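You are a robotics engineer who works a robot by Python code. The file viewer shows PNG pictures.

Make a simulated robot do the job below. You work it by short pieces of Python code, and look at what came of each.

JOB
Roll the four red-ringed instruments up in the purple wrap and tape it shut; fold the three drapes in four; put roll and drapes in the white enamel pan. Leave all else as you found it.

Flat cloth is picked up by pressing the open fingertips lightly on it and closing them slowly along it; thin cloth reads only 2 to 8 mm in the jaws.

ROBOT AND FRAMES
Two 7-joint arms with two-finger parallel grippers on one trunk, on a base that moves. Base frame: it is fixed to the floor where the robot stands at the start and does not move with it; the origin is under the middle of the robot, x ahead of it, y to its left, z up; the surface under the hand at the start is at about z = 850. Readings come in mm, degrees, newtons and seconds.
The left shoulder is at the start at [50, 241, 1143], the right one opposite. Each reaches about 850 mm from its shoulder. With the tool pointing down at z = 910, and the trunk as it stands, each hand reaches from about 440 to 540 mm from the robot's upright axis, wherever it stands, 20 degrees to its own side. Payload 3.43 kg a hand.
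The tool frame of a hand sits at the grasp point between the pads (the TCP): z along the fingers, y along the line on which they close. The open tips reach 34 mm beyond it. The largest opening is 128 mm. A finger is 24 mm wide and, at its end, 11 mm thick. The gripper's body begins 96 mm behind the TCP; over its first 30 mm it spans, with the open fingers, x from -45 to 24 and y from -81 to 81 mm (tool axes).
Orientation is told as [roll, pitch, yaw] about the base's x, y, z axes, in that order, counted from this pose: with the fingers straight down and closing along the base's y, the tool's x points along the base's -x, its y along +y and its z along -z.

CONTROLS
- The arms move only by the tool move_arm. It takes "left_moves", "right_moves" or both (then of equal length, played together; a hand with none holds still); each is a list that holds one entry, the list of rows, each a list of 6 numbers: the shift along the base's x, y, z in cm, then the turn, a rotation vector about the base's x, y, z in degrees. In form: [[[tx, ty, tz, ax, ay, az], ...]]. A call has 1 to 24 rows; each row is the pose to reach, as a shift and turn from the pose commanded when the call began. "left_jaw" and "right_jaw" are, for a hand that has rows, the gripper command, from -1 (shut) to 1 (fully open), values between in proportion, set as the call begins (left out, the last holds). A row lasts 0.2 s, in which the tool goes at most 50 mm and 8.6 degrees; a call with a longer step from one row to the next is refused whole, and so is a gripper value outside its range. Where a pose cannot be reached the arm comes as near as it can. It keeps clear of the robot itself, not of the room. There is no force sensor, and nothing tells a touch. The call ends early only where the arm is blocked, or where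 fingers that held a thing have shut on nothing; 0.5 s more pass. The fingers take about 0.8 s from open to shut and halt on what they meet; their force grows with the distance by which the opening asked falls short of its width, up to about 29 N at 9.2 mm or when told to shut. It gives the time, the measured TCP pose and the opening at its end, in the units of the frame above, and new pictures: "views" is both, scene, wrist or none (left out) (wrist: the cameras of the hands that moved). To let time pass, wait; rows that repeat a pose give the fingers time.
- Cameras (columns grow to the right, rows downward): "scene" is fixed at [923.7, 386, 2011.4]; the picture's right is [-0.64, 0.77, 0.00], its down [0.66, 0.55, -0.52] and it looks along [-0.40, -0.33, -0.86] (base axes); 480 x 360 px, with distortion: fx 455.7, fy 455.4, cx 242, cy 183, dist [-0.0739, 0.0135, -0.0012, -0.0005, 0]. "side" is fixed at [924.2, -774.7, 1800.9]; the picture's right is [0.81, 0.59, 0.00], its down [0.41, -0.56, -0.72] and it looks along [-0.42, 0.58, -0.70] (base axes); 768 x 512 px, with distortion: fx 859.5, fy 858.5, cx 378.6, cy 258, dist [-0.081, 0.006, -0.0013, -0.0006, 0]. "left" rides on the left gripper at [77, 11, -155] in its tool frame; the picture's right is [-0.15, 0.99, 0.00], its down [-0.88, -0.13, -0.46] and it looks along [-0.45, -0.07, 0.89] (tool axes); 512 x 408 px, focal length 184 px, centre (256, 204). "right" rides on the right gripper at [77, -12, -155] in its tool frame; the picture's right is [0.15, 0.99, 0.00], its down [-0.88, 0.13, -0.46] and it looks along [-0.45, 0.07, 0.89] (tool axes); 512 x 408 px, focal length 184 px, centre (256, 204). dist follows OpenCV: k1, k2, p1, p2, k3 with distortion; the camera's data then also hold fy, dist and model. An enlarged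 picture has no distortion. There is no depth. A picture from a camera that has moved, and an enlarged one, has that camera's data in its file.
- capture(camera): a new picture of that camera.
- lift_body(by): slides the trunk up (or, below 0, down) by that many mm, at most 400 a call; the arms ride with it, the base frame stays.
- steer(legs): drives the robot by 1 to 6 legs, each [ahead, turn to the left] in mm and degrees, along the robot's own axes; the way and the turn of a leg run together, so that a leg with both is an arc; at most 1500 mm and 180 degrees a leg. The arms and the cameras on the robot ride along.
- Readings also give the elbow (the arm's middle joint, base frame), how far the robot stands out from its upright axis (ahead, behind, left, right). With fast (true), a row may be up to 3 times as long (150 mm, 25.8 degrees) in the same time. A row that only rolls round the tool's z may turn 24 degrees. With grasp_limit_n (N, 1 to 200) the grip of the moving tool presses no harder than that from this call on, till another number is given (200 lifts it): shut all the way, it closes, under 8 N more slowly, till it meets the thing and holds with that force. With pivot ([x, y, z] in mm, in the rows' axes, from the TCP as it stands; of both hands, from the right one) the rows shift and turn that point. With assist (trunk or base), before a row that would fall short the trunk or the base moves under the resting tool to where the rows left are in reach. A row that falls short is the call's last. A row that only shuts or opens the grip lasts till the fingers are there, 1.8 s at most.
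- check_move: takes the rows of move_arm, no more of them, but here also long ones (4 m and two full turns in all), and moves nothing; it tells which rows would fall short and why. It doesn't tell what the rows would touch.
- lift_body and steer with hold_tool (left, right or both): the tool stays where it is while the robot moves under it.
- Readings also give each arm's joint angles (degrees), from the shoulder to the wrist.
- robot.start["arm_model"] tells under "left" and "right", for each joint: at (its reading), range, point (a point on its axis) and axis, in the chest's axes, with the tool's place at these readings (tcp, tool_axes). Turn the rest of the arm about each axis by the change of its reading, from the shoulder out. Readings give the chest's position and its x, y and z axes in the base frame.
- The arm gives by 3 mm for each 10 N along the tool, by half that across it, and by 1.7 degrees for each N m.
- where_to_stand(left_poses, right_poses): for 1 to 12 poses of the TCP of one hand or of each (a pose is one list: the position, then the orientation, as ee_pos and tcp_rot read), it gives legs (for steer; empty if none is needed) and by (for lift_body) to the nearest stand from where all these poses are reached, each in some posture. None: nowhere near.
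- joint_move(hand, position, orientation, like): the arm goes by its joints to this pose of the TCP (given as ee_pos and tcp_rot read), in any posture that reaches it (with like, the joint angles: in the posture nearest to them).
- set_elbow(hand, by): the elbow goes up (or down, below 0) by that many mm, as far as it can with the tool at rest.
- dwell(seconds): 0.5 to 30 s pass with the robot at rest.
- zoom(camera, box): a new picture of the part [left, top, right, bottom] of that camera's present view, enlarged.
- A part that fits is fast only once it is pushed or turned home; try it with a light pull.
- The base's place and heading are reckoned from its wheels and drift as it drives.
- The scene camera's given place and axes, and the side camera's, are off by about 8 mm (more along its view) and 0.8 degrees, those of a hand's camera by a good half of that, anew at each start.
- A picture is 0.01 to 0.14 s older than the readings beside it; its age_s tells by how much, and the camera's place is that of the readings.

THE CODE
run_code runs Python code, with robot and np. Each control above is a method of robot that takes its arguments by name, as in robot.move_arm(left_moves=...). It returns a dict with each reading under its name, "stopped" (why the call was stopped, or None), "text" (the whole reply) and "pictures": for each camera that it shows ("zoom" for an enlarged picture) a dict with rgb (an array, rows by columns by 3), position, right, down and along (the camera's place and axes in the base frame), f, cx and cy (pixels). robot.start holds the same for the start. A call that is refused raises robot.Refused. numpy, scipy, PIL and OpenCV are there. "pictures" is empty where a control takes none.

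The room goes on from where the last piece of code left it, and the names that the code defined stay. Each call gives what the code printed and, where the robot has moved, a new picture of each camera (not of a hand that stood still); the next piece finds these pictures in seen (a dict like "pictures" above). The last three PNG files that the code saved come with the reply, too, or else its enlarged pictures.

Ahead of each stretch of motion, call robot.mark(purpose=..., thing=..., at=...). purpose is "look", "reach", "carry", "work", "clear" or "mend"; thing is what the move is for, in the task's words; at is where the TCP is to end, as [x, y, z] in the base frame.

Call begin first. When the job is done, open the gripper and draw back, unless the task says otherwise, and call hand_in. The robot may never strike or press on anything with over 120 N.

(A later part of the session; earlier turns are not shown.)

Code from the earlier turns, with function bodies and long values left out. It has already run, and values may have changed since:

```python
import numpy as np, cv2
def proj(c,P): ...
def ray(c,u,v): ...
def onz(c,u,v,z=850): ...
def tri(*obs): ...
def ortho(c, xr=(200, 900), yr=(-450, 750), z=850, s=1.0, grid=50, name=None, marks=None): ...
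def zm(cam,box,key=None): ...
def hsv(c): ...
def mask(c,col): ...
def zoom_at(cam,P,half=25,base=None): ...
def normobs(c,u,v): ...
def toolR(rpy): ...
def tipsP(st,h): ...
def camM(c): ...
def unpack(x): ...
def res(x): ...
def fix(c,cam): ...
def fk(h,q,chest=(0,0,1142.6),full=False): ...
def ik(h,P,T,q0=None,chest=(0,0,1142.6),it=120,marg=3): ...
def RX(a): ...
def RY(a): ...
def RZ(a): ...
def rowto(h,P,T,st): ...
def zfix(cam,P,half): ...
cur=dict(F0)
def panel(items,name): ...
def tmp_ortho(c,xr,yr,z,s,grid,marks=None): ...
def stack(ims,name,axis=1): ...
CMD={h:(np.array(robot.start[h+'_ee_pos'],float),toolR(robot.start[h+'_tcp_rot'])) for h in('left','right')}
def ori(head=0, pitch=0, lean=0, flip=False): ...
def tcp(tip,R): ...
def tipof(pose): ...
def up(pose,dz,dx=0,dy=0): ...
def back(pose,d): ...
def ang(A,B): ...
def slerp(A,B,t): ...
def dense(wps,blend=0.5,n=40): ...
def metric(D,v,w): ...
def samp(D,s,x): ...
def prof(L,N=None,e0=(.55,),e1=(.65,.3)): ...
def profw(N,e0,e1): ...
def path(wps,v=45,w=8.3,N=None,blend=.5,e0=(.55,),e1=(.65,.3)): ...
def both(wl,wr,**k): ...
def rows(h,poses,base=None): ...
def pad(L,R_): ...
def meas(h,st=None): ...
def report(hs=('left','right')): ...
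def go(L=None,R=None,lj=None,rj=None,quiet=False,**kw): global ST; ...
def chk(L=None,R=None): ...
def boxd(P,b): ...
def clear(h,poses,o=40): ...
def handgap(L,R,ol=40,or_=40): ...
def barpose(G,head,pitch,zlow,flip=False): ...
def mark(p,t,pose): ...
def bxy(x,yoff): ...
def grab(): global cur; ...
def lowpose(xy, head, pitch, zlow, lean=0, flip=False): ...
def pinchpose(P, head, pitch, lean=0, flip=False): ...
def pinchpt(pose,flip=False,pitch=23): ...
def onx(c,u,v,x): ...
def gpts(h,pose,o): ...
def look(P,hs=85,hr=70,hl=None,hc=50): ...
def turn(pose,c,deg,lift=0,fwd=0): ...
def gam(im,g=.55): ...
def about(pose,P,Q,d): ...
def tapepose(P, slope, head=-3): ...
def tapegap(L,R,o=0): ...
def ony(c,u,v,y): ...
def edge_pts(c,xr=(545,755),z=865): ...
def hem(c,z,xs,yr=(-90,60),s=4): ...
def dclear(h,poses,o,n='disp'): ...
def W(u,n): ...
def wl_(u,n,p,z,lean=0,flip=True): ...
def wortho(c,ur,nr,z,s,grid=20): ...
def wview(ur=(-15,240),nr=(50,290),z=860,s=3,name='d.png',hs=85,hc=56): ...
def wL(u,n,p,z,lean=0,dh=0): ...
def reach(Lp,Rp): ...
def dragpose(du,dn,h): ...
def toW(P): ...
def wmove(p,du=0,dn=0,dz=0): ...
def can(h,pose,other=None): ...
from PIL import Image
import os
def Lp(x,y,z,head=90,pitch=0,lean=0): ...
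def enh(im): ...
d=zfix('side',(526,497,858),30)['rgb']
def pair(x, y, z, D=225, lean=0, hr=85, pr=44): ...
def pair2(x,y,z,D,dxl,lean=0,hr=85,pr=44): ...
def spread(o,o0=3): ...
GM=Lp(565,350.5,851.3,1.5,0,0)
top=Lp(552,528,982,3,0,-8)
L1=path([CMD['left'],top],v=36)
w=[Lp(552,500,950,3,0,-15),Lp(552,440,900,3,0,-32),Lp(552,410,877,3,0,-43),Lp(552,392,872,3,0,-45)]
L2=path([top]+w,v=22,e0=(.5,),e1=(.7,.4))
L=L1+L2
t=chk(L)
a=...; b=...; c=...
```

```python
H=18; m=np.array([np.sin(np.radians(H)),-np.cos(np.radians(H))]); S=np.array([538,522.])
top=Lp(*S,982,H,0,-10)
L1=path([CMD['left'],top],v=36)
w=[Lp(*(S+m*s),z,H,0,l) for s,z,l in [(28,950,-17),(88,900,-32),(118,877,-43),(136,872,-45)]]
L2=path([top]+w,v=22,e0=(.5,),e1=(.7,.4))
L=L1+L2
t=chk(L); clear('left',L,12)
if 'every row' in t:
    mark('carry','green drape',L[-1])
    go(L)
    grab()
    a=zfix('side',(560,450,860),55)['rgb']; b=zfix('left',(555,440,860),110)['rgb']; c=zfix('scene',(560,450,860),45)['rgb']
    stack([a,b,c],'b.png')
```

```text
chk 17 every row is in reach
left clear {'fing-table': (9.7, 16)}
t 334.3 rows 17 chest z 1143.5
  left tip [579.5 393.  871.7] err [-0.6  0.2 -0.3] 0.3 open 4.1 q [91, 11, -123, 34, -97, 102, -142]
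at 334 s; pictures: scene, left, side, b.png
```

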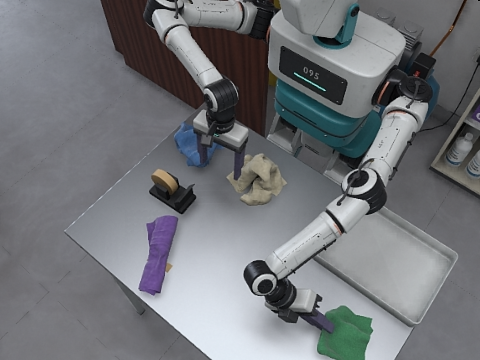

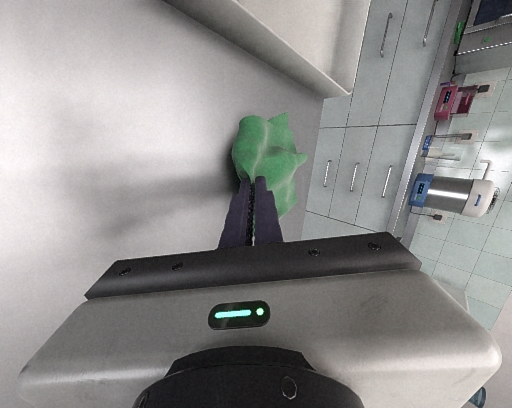

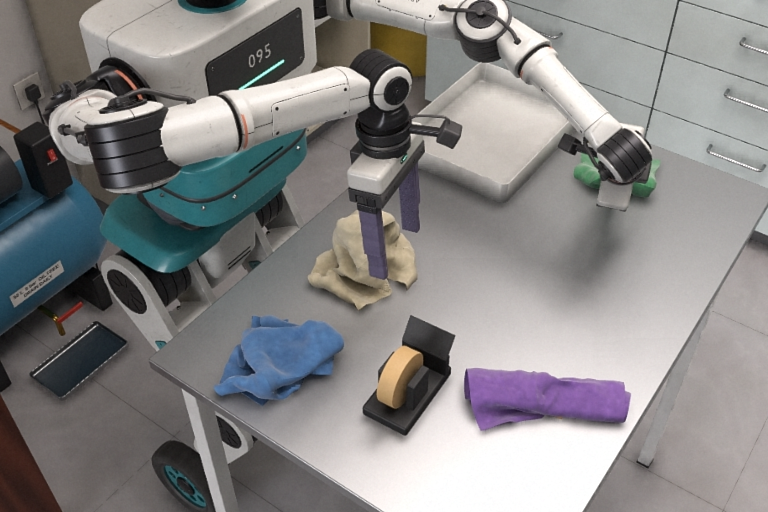

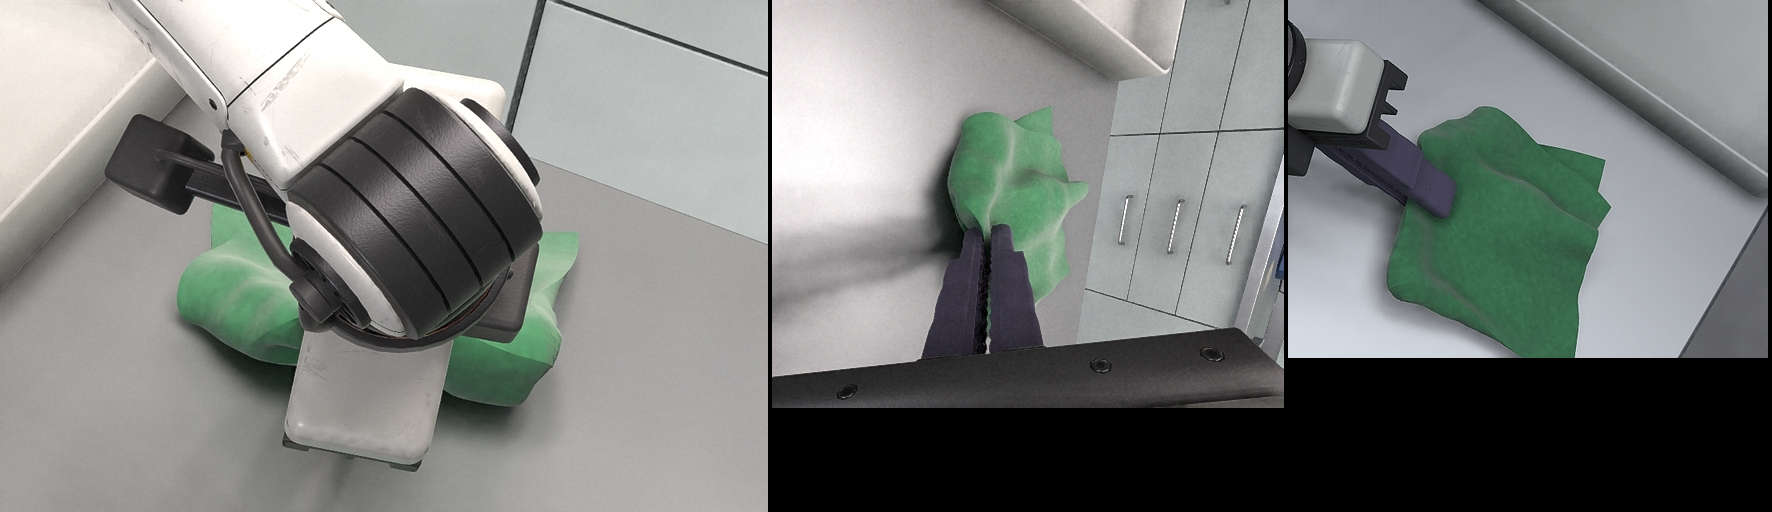

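```python
e1=Lp(*(S+m*178),882,H,0,-45); e2=Lp(*(S+m*190),940,H,8,-10)
mark('clear','green drape',e2)
go([up(CMD['left'],1)],lj=22)
L=path([CMD['left'],e1,e2],v=30)
chk(L); clear('left',L,22)
go(L)
grab()
a=zfix('side',(560,450,860),45)['rgb']; b=zfix('left',(555,440,860),80)['rgb']; c=zfix('scene',(560,450,860),45)['rgb']
stack([a,b,c],'b.png')
ims=[tmp_ortho(cur[k],(450,680),(340,560),858,2.8,20) for k in ('side','scene','left')]
os.remove('/tmp/_t.png'); stack(ims,'c.png')
```

```text
t 335.1 rows 1 chest z 1143.5
  left tip [580.  392.3 872.8] err [-0.1 -0.5 -0.2] 0.3 open 21.8 q [91, 11, -123, 34, -97, 102, -142]
chk 7 every row is in reach
left clear {'fing-table': (10.5, 0)}
t 337.1 rows 7 chest z 1143.5
  left tip [596.5 341.4 940.1] err [-0.2  0.1  0.1] 0.0 open 21.8 q [106, 37, -108, 67, -88, 90, -134]
at 337 s; pictures: scene, left, side, b.png, c.png
```

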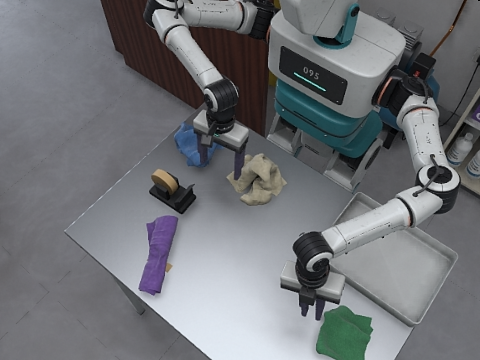

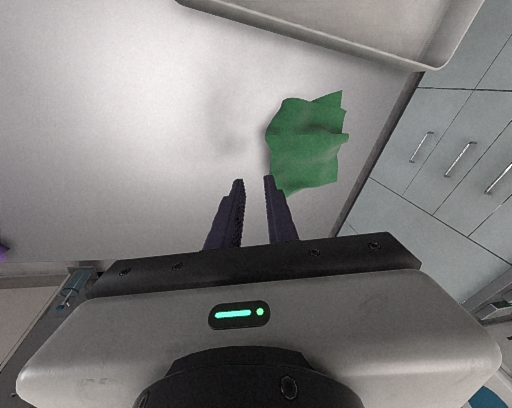

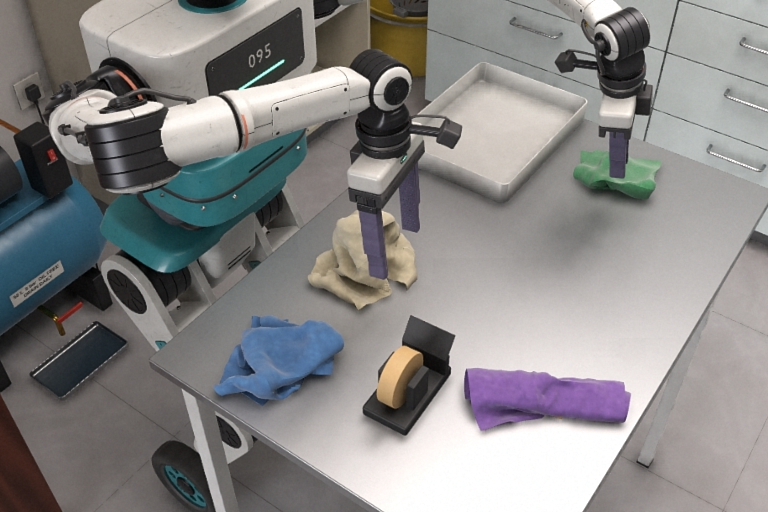

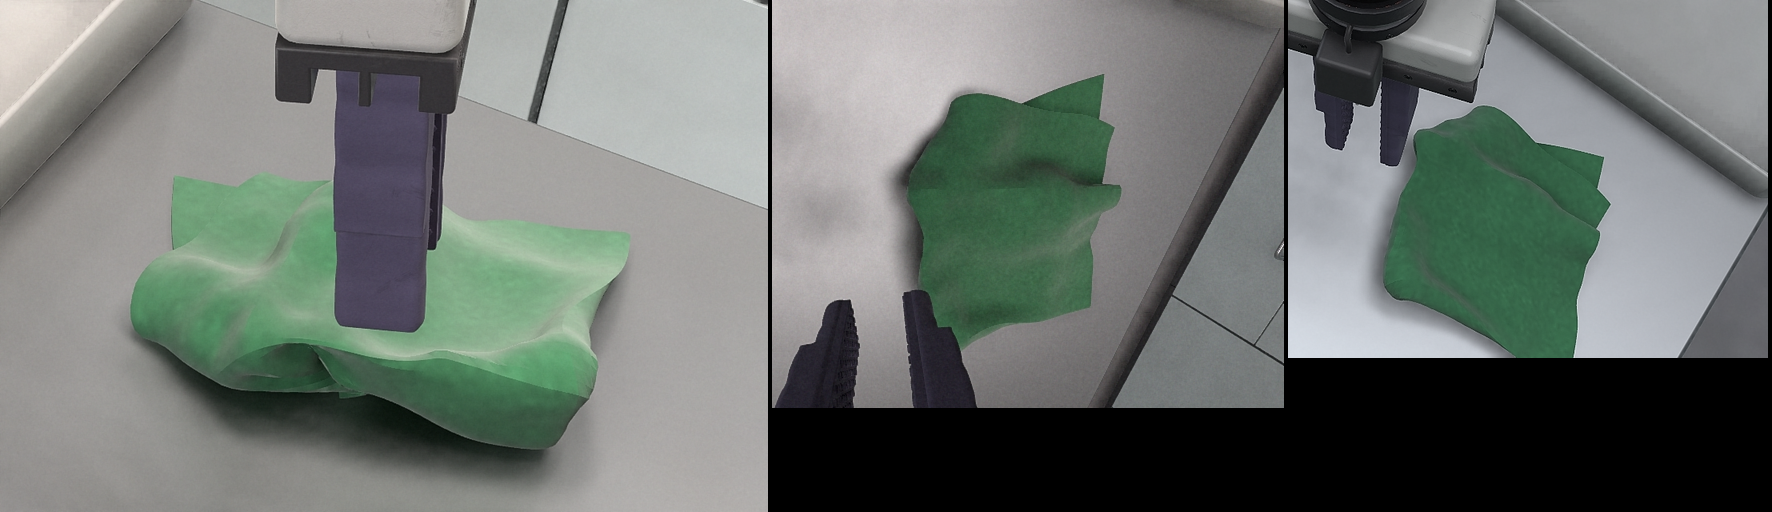

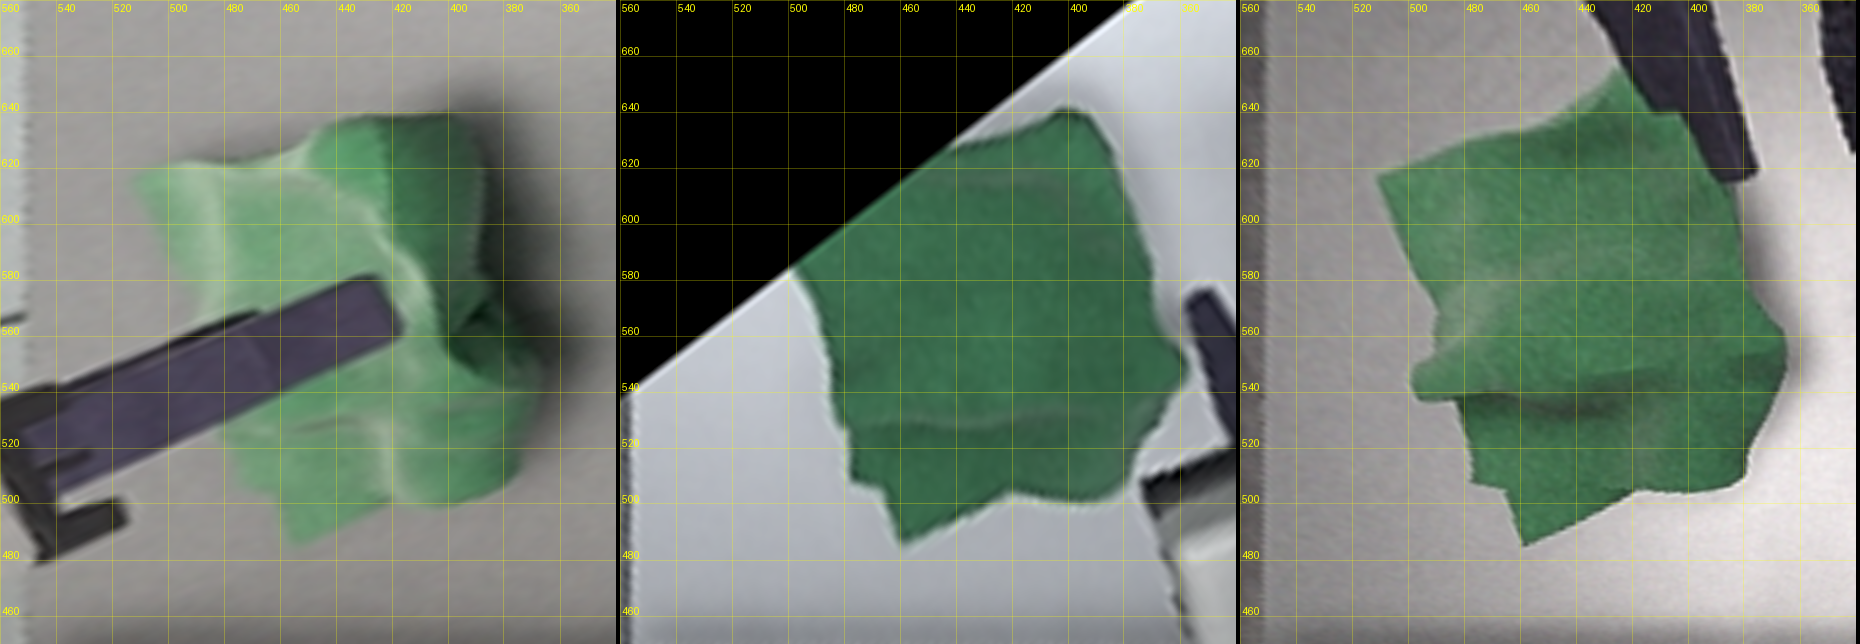

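```python
a=zfix('right',(545,440,860),34)['rgb']; b=zfix('left',(520,435,860),42)['rgb']; c=zfix('side',(530,410,865),30)['rgb']; d=zfix('side',(620,430,865),30)['rgb']
stack([gam(a,0.7),gam(b,0.6)],'a.png'); stack([c,d],'b.png')
Image.fromarray(cur['right']['rgb']).save('c.png')
```

```text
Traceback (most recent call last):
  File "code184", line 1, in <module>
    a=zfix('right',(545,440,860),34)['rgb']; b=zfix('left',(520,435,860),42)['rgb']; c=zfix('side',(530,410,865),30)['rgb']; d=zfix('side',(620,430,865),30)['rgb']
      ~~~~^^^^^^^^^^^^^^^^^^^^^^^^^^
  File "code9", line 5, in zfix
    return fix(zm(cam,box),cam)
               ~~^^^^^^^^^
  File "code3", line 4, in zm
    r=robot.zoom(camera=cam,box=[int(b) for b in box]); c=r['pictures']['zoom']
Refused: -88 is not a number from 0 to 512
at 337 s; pictures: none, as the robot has not moved
```

```python
b=zfix('left',(520,435,860),42)['rgb']; c=zfix('side',(530,410,865),30)['rgb']; d=zfix('side',(620,430,865),30)['rgb']; e=zfix('scene',(560,440,865),30)['rgb']
stack([gam(b,0.6),gam(e,0.6)],'a.png'); stack([gam(c,0.7),gam(d,0.7)],'b.png')
```

```text
at 337 s; pictures: a.png, b.png
```

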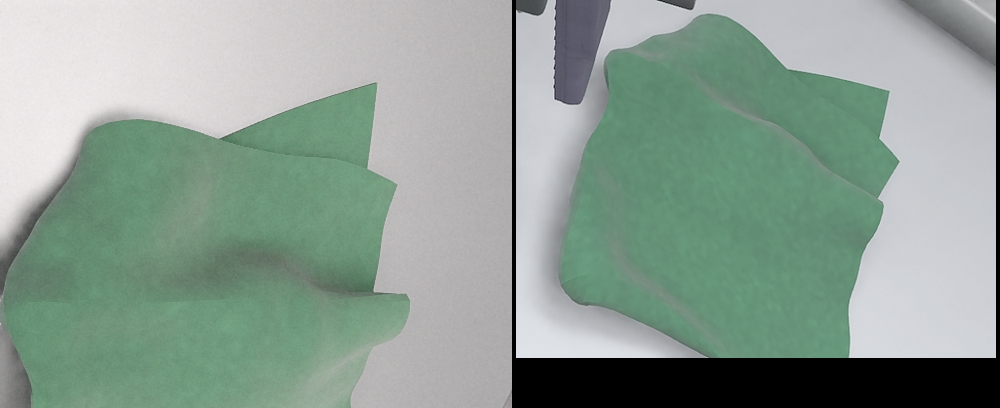

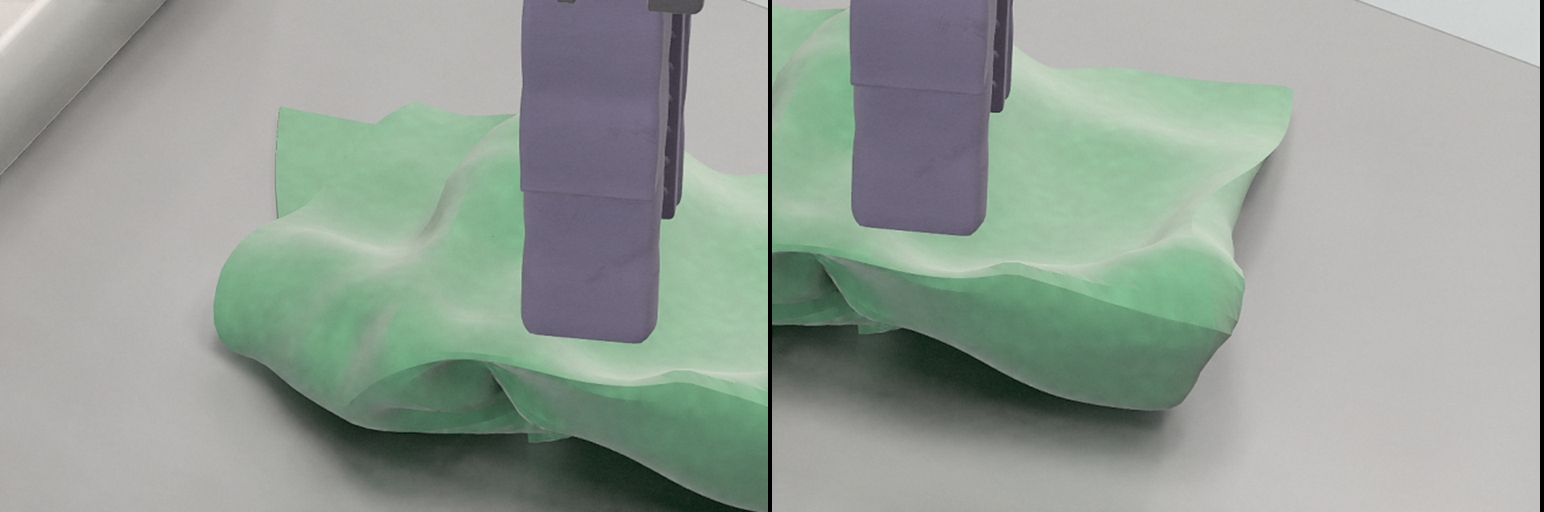

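```python
H=17; m=np.array([np.sin(np.radians(H)),-np.cos(np.radians(H))])
GE=Lp(573,461,851.2,H,0,0)
L=path([CMD['left'],Lp(580,430,925,H,3,-3),up(GE,42)],v=40)
t=chk(L+[GE]); clear('left',L,54)
for P in [Lp(580,400,1075,H,0,0),Lp(600,340,1070,H,0,-10),Lp(545,520,930,H,0,-10),Lp(545,520,930,H,0,0),Lp(565,450,880,H,0,-55)]: print(can('left',P))
if 'every row' in t:
    mark('mend','green drape',GE)
    go(L,lj=54,grasp_limit_n=20)
    grab()
    a=zfix('side',(560,450,860),45)['rgb']; b=zfix('left',(555,450,860),90)['rgb']
    stack([a,gam(b,0.7)],'b.png')
    ims=[tmp_ortho(cur[k],(450,680),(340,560),855,3.5,20) for k in ('left',)]
    os.remove('/tmp/_t.png'); stack(ims,'c.png')
```

```text
chk 7 every row is in reach
left clear {}
ok
ok
ok
ok
ok
t 338.8 rows 6 chest z 1143.5
  left tip [572.4 461.1 893.2] err [-0.5  0.1  0. ] 0.2 open 54.0 q [99, 47, -104, 51, -80, 88, -160]
at 339 s; pictures: scene, left, side, b.png, c.png
```

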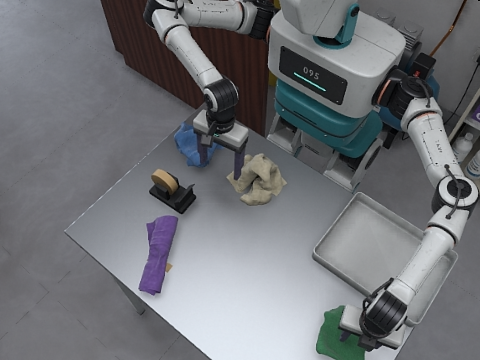

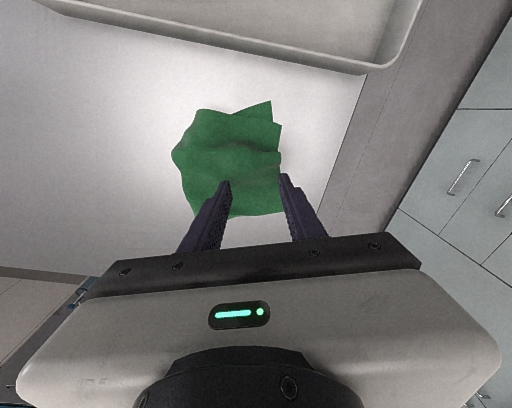

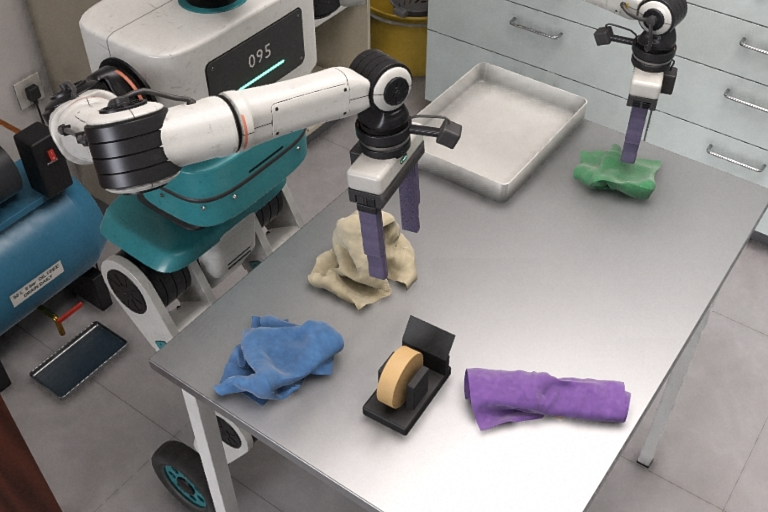

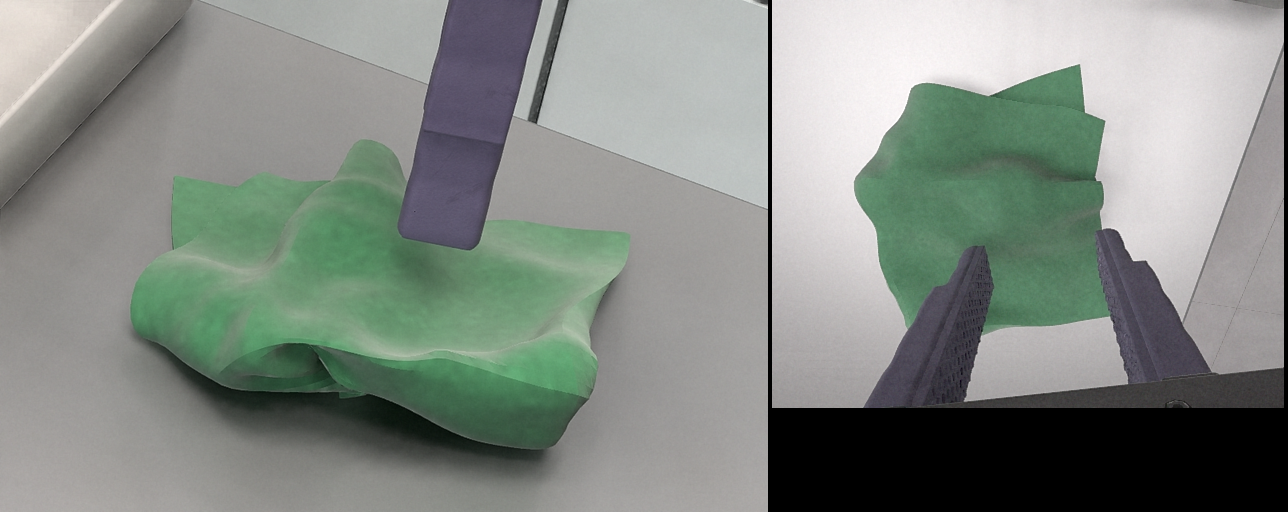

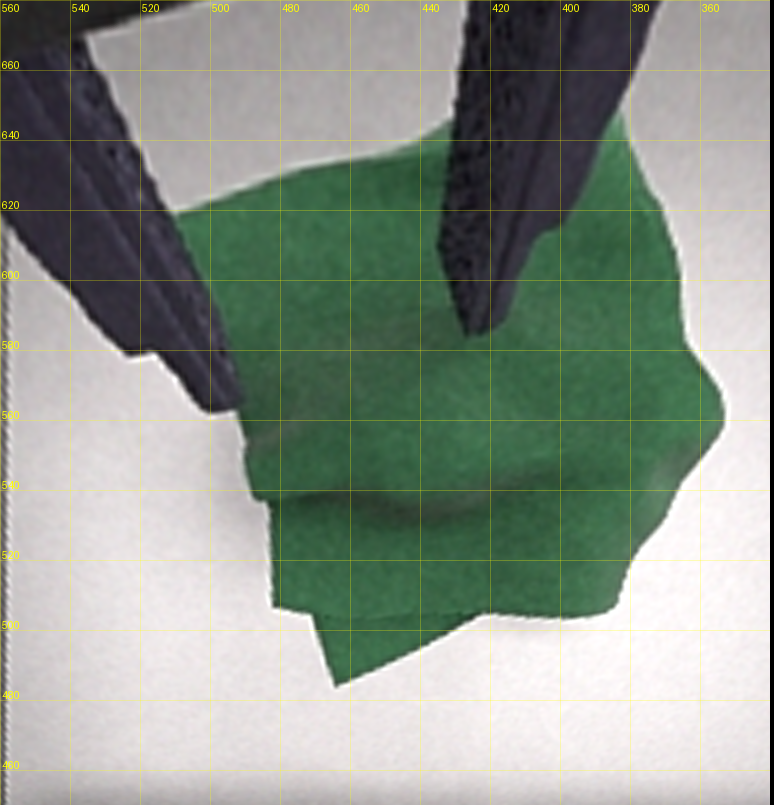

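```python
GE=Lp(575,459.5,851.2,H,0,0)
mark('mend','green drape',GE)
go(path([CMD['left'],GE],v=14))
go([GE],lj=0,grasp_limit_n=7.5)
grab()
a=zfix('side',(560,450,860),45)['rgb']; b=zfix('left',(555,450,860),90)['rgb']
stack([a,gam(b,0.7)],'b.png')
```

```text
t 340.1 rows 5 chest z 1143.7
  left tip [575.  459.1 854.9] err [ 0.  -0.3  3.7] 0.1 open 53.6 q [94, 47, -104, 50, -81, 83, -160]
t 343.7 rows 1 chest z 1143.5
  left tip [575.9 458.5 855. ] err [ 0.8 -1.   3.8] 0.1 open 16.3 q [94, 47, -104, 50, -81, 84, -160]
at 344 s; pictures: scene, left, side, b.png
```

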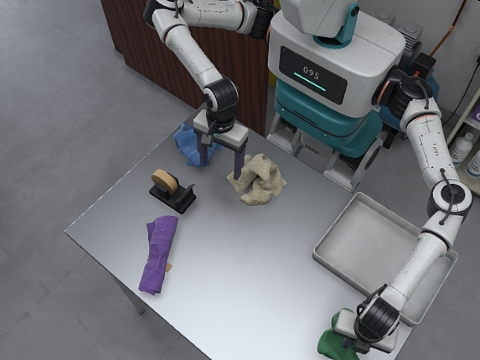

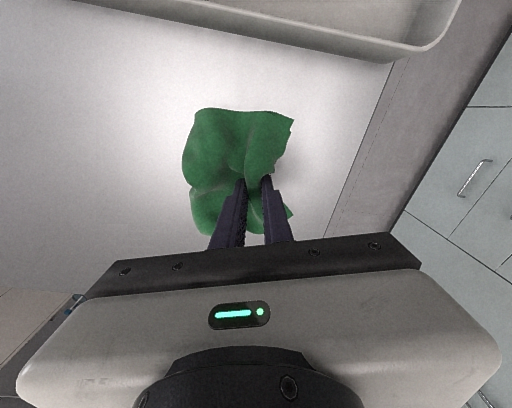

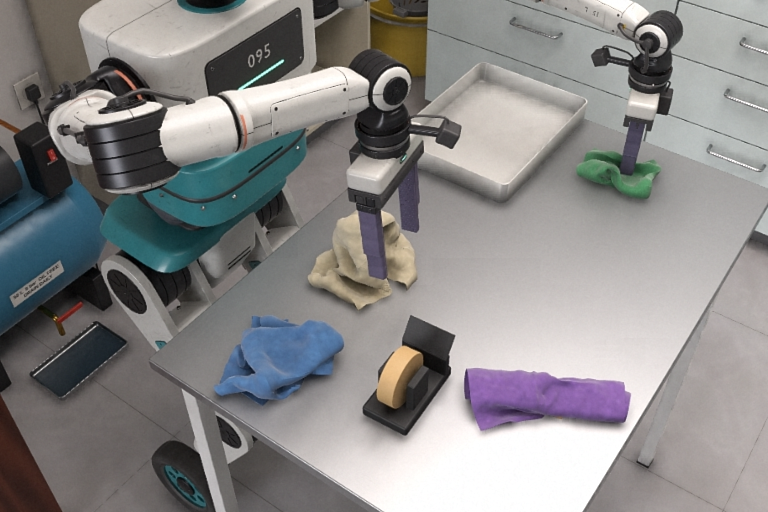

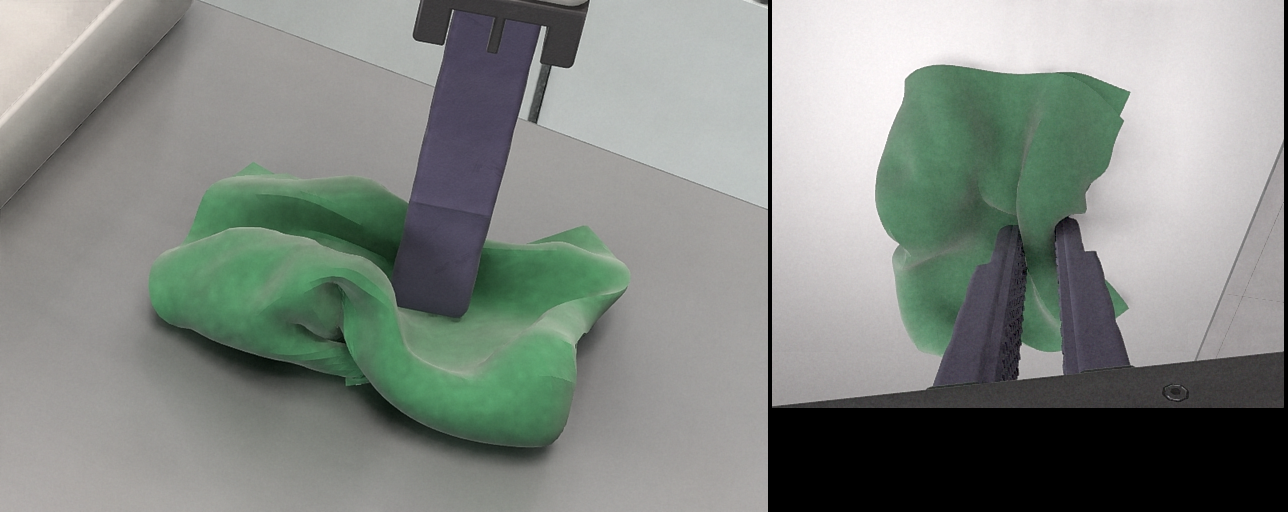

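```python
go([up(GE,2)],lj=0,grasp_limit_n=20)
go(path([CMD['left'],up(GE,50,0,0),up(GE,125,5,-25)],v=22,e0=(.3,.6)))
grab()
a=zfix('side',(570,430,905),65)['rgb']; b=zfix('left',(555,430,900),110)['rgb']; c=zfix('scene',(570,430,900),45)['rgb']
stack([a,gam(b,0.7),gam(c,0.7)],'b.png')
```

```text
t 344.3 rows 1 chest z 1143.5
  left tip [575.5 459.2 855.6] err [ 0.3 -0.3  2.4] 0.4 open 11.5 q [94, 47, -104, 51, -81, 83, -160]
t 346.8 rows 8 chest z 1142.2
  left tip [580.3 434.4 976.5] err [ 0.4 -0.1  0.3] 0.3 open 10.7 q [107, 42, -104, 47, -79, 97, -159]
at 347 s; pictures: scene, left, side, b.png
```

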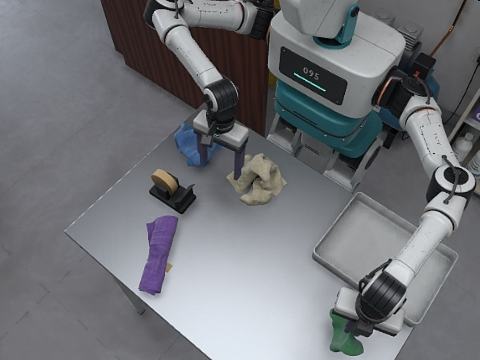

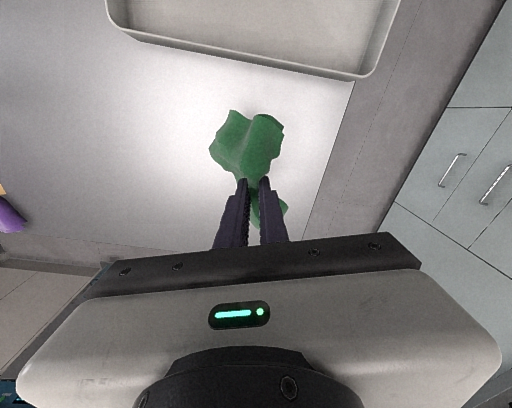

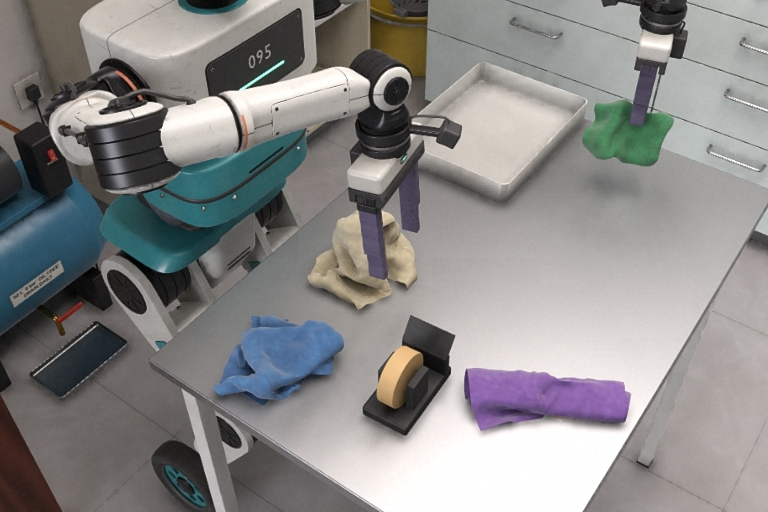

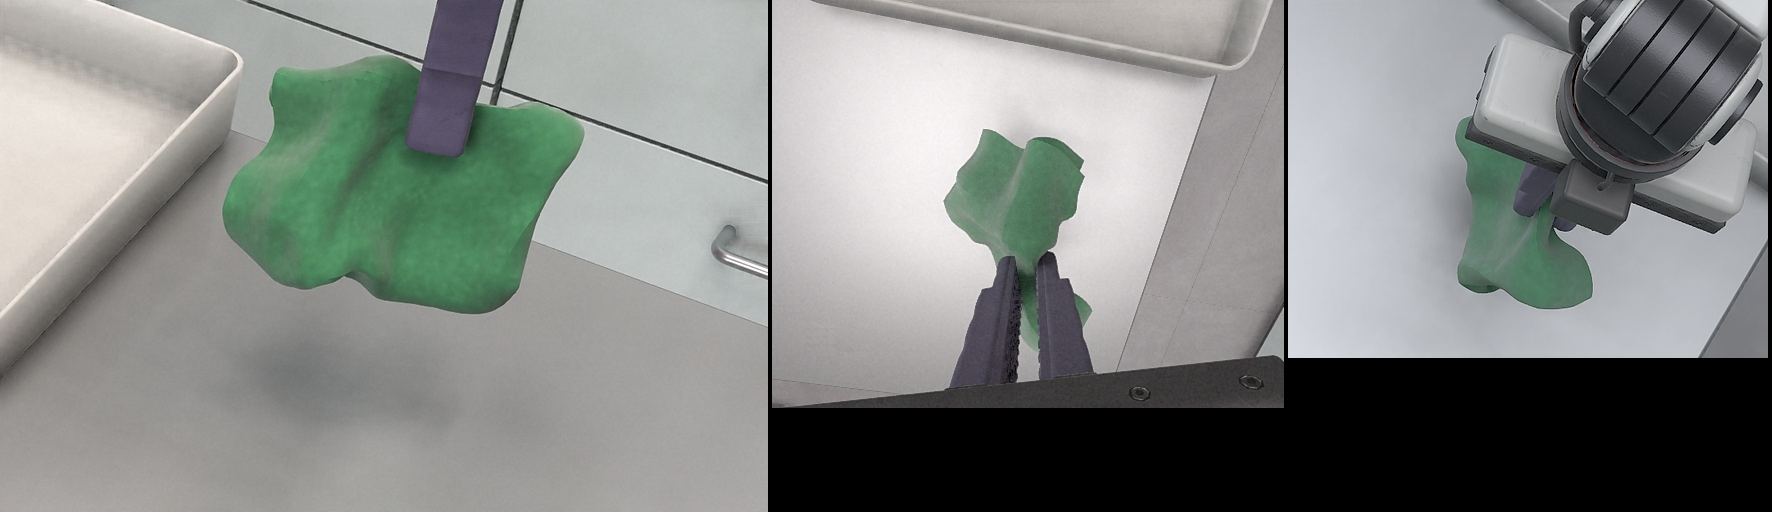

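```python
w=[Lp(548,497,940,H,0,-38),Lp(556,470,890,H,0,-53),Lp(563,447,879,H,0,-55)]
L=path([CMD['left']]+w,v=26,e1=(.7,.4))
t=chk(L); clear('left',L,30)
e1=Lp(577,402,895,H,0,-55); e2=Lp(590,340,950,H,8,-15)
L3=path([w[-1],e1,e2],v=32)
t2=chk(L+L3)
if 'every row' in t2:
    mark('carry','green drape',L[-1])
    go(L)
    mark('clear','green drape',e2)
    go([up(CMD['left'],1)],lj=30)
    go(L3)
    grab()
    a=zfix('side',(560,450,860),45)['rgb']; b=zfix('left',(555,440,860),80)['rgb']; c=zfix('scene',(560,450,860),45)['rgb']
    stack([a,b,c],'b.png')
    ims=[tmp_ortho(cur[k],(450,680),(340,560),858,2.8,20) for k in ('side','scene','left')]
    os.remove('/tmp/_t.png'); stack(ims,'c.png')
```

```text
chk 10 every row is in reach
left clear {'fing-table': (7.4, 9)}
chk 18 every row is in reach
t 349.5 rows 10 chest z 1143.1
  left tip [562.7 446.7 879.3] err [-0.2 -0.3  0.4] 0.2 open 10.4 q [91, 15, -127, 40, -103, 103, -142]
t 350.3 rows 1 chest z 1143.0
  left tip [563.2 447.1 879.7] err [ 0.1  0.  -0.3] 0.2 open 29.6 q [91, 15, -127, 40, -103, 103, -141]
t 352.5 rows 8 chest z 1143.0
  left tip [590.1 340.4 950.7] err [0.1 0.4 0.7] 0.2 open 29.6 q [107, 34, -108, 68, -90, 94, -134]
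at 352 s; pictures: scene, left, side, b.png, c.png
```

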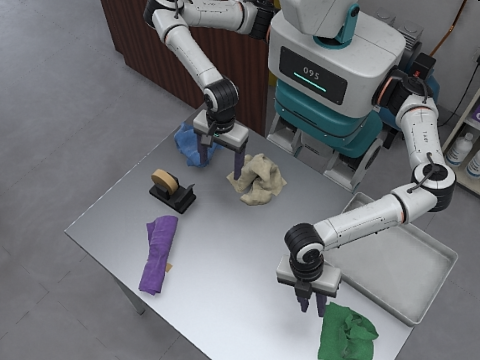

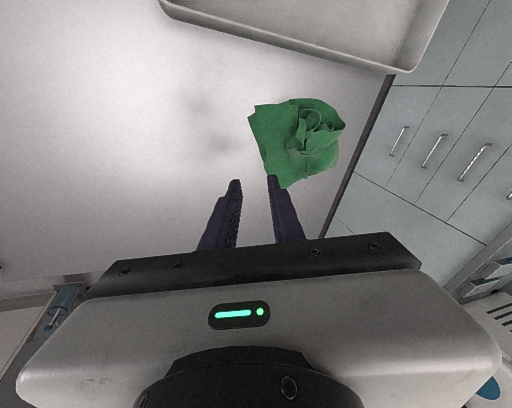

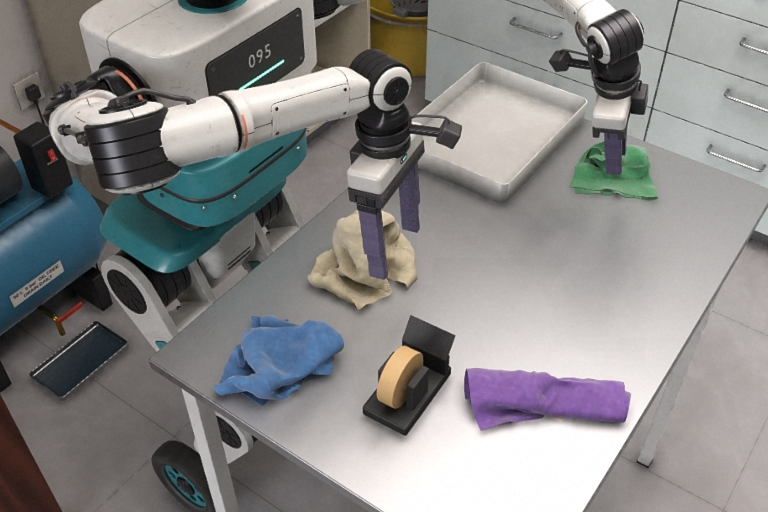

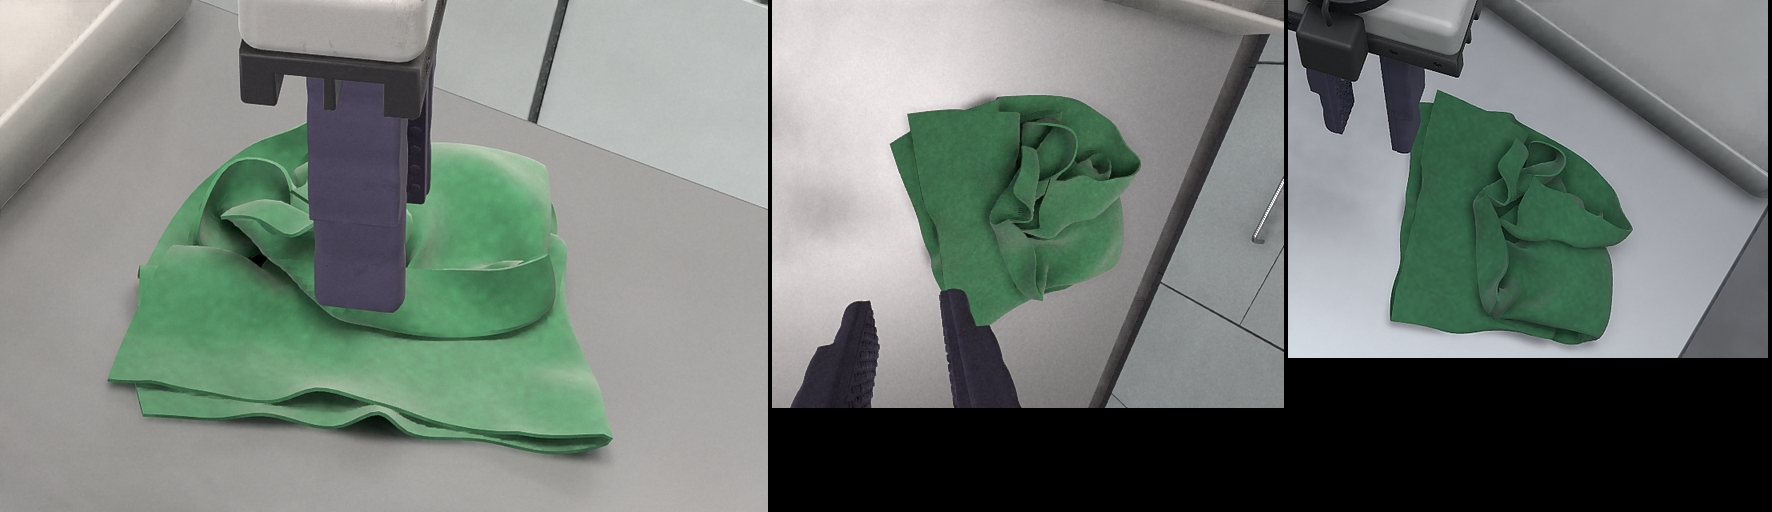

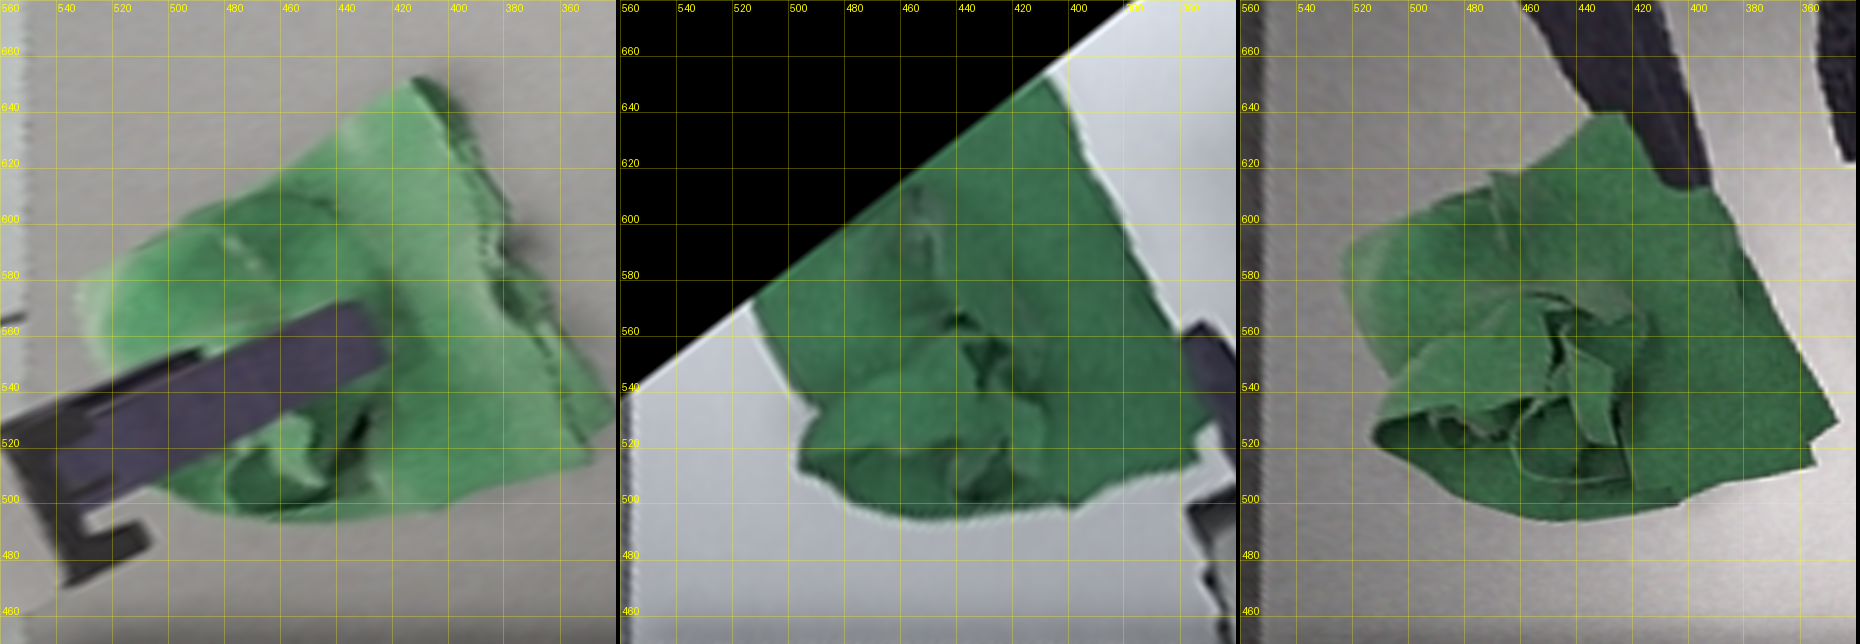

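```python
zl=zfix('left',(560,450,880),48); zs=zfix('side',(565,450,875),32); zc=zfix('scene',(560,450,875),30)
big=lambda im,k: np.array(Image.fromarray(gam(im,0.65)).resize((int(im.shape[1]*k),int(im.shape[0]*k)),Image.LANCZOS))
stack([big(zl['rgb'],2),big(zc['rgb'],2)],'a.png'); Image.fromarray(big(zs['rgb'],2)).save('b.png')
```

```text
at 352 s; pictures: a.png, b.png
```

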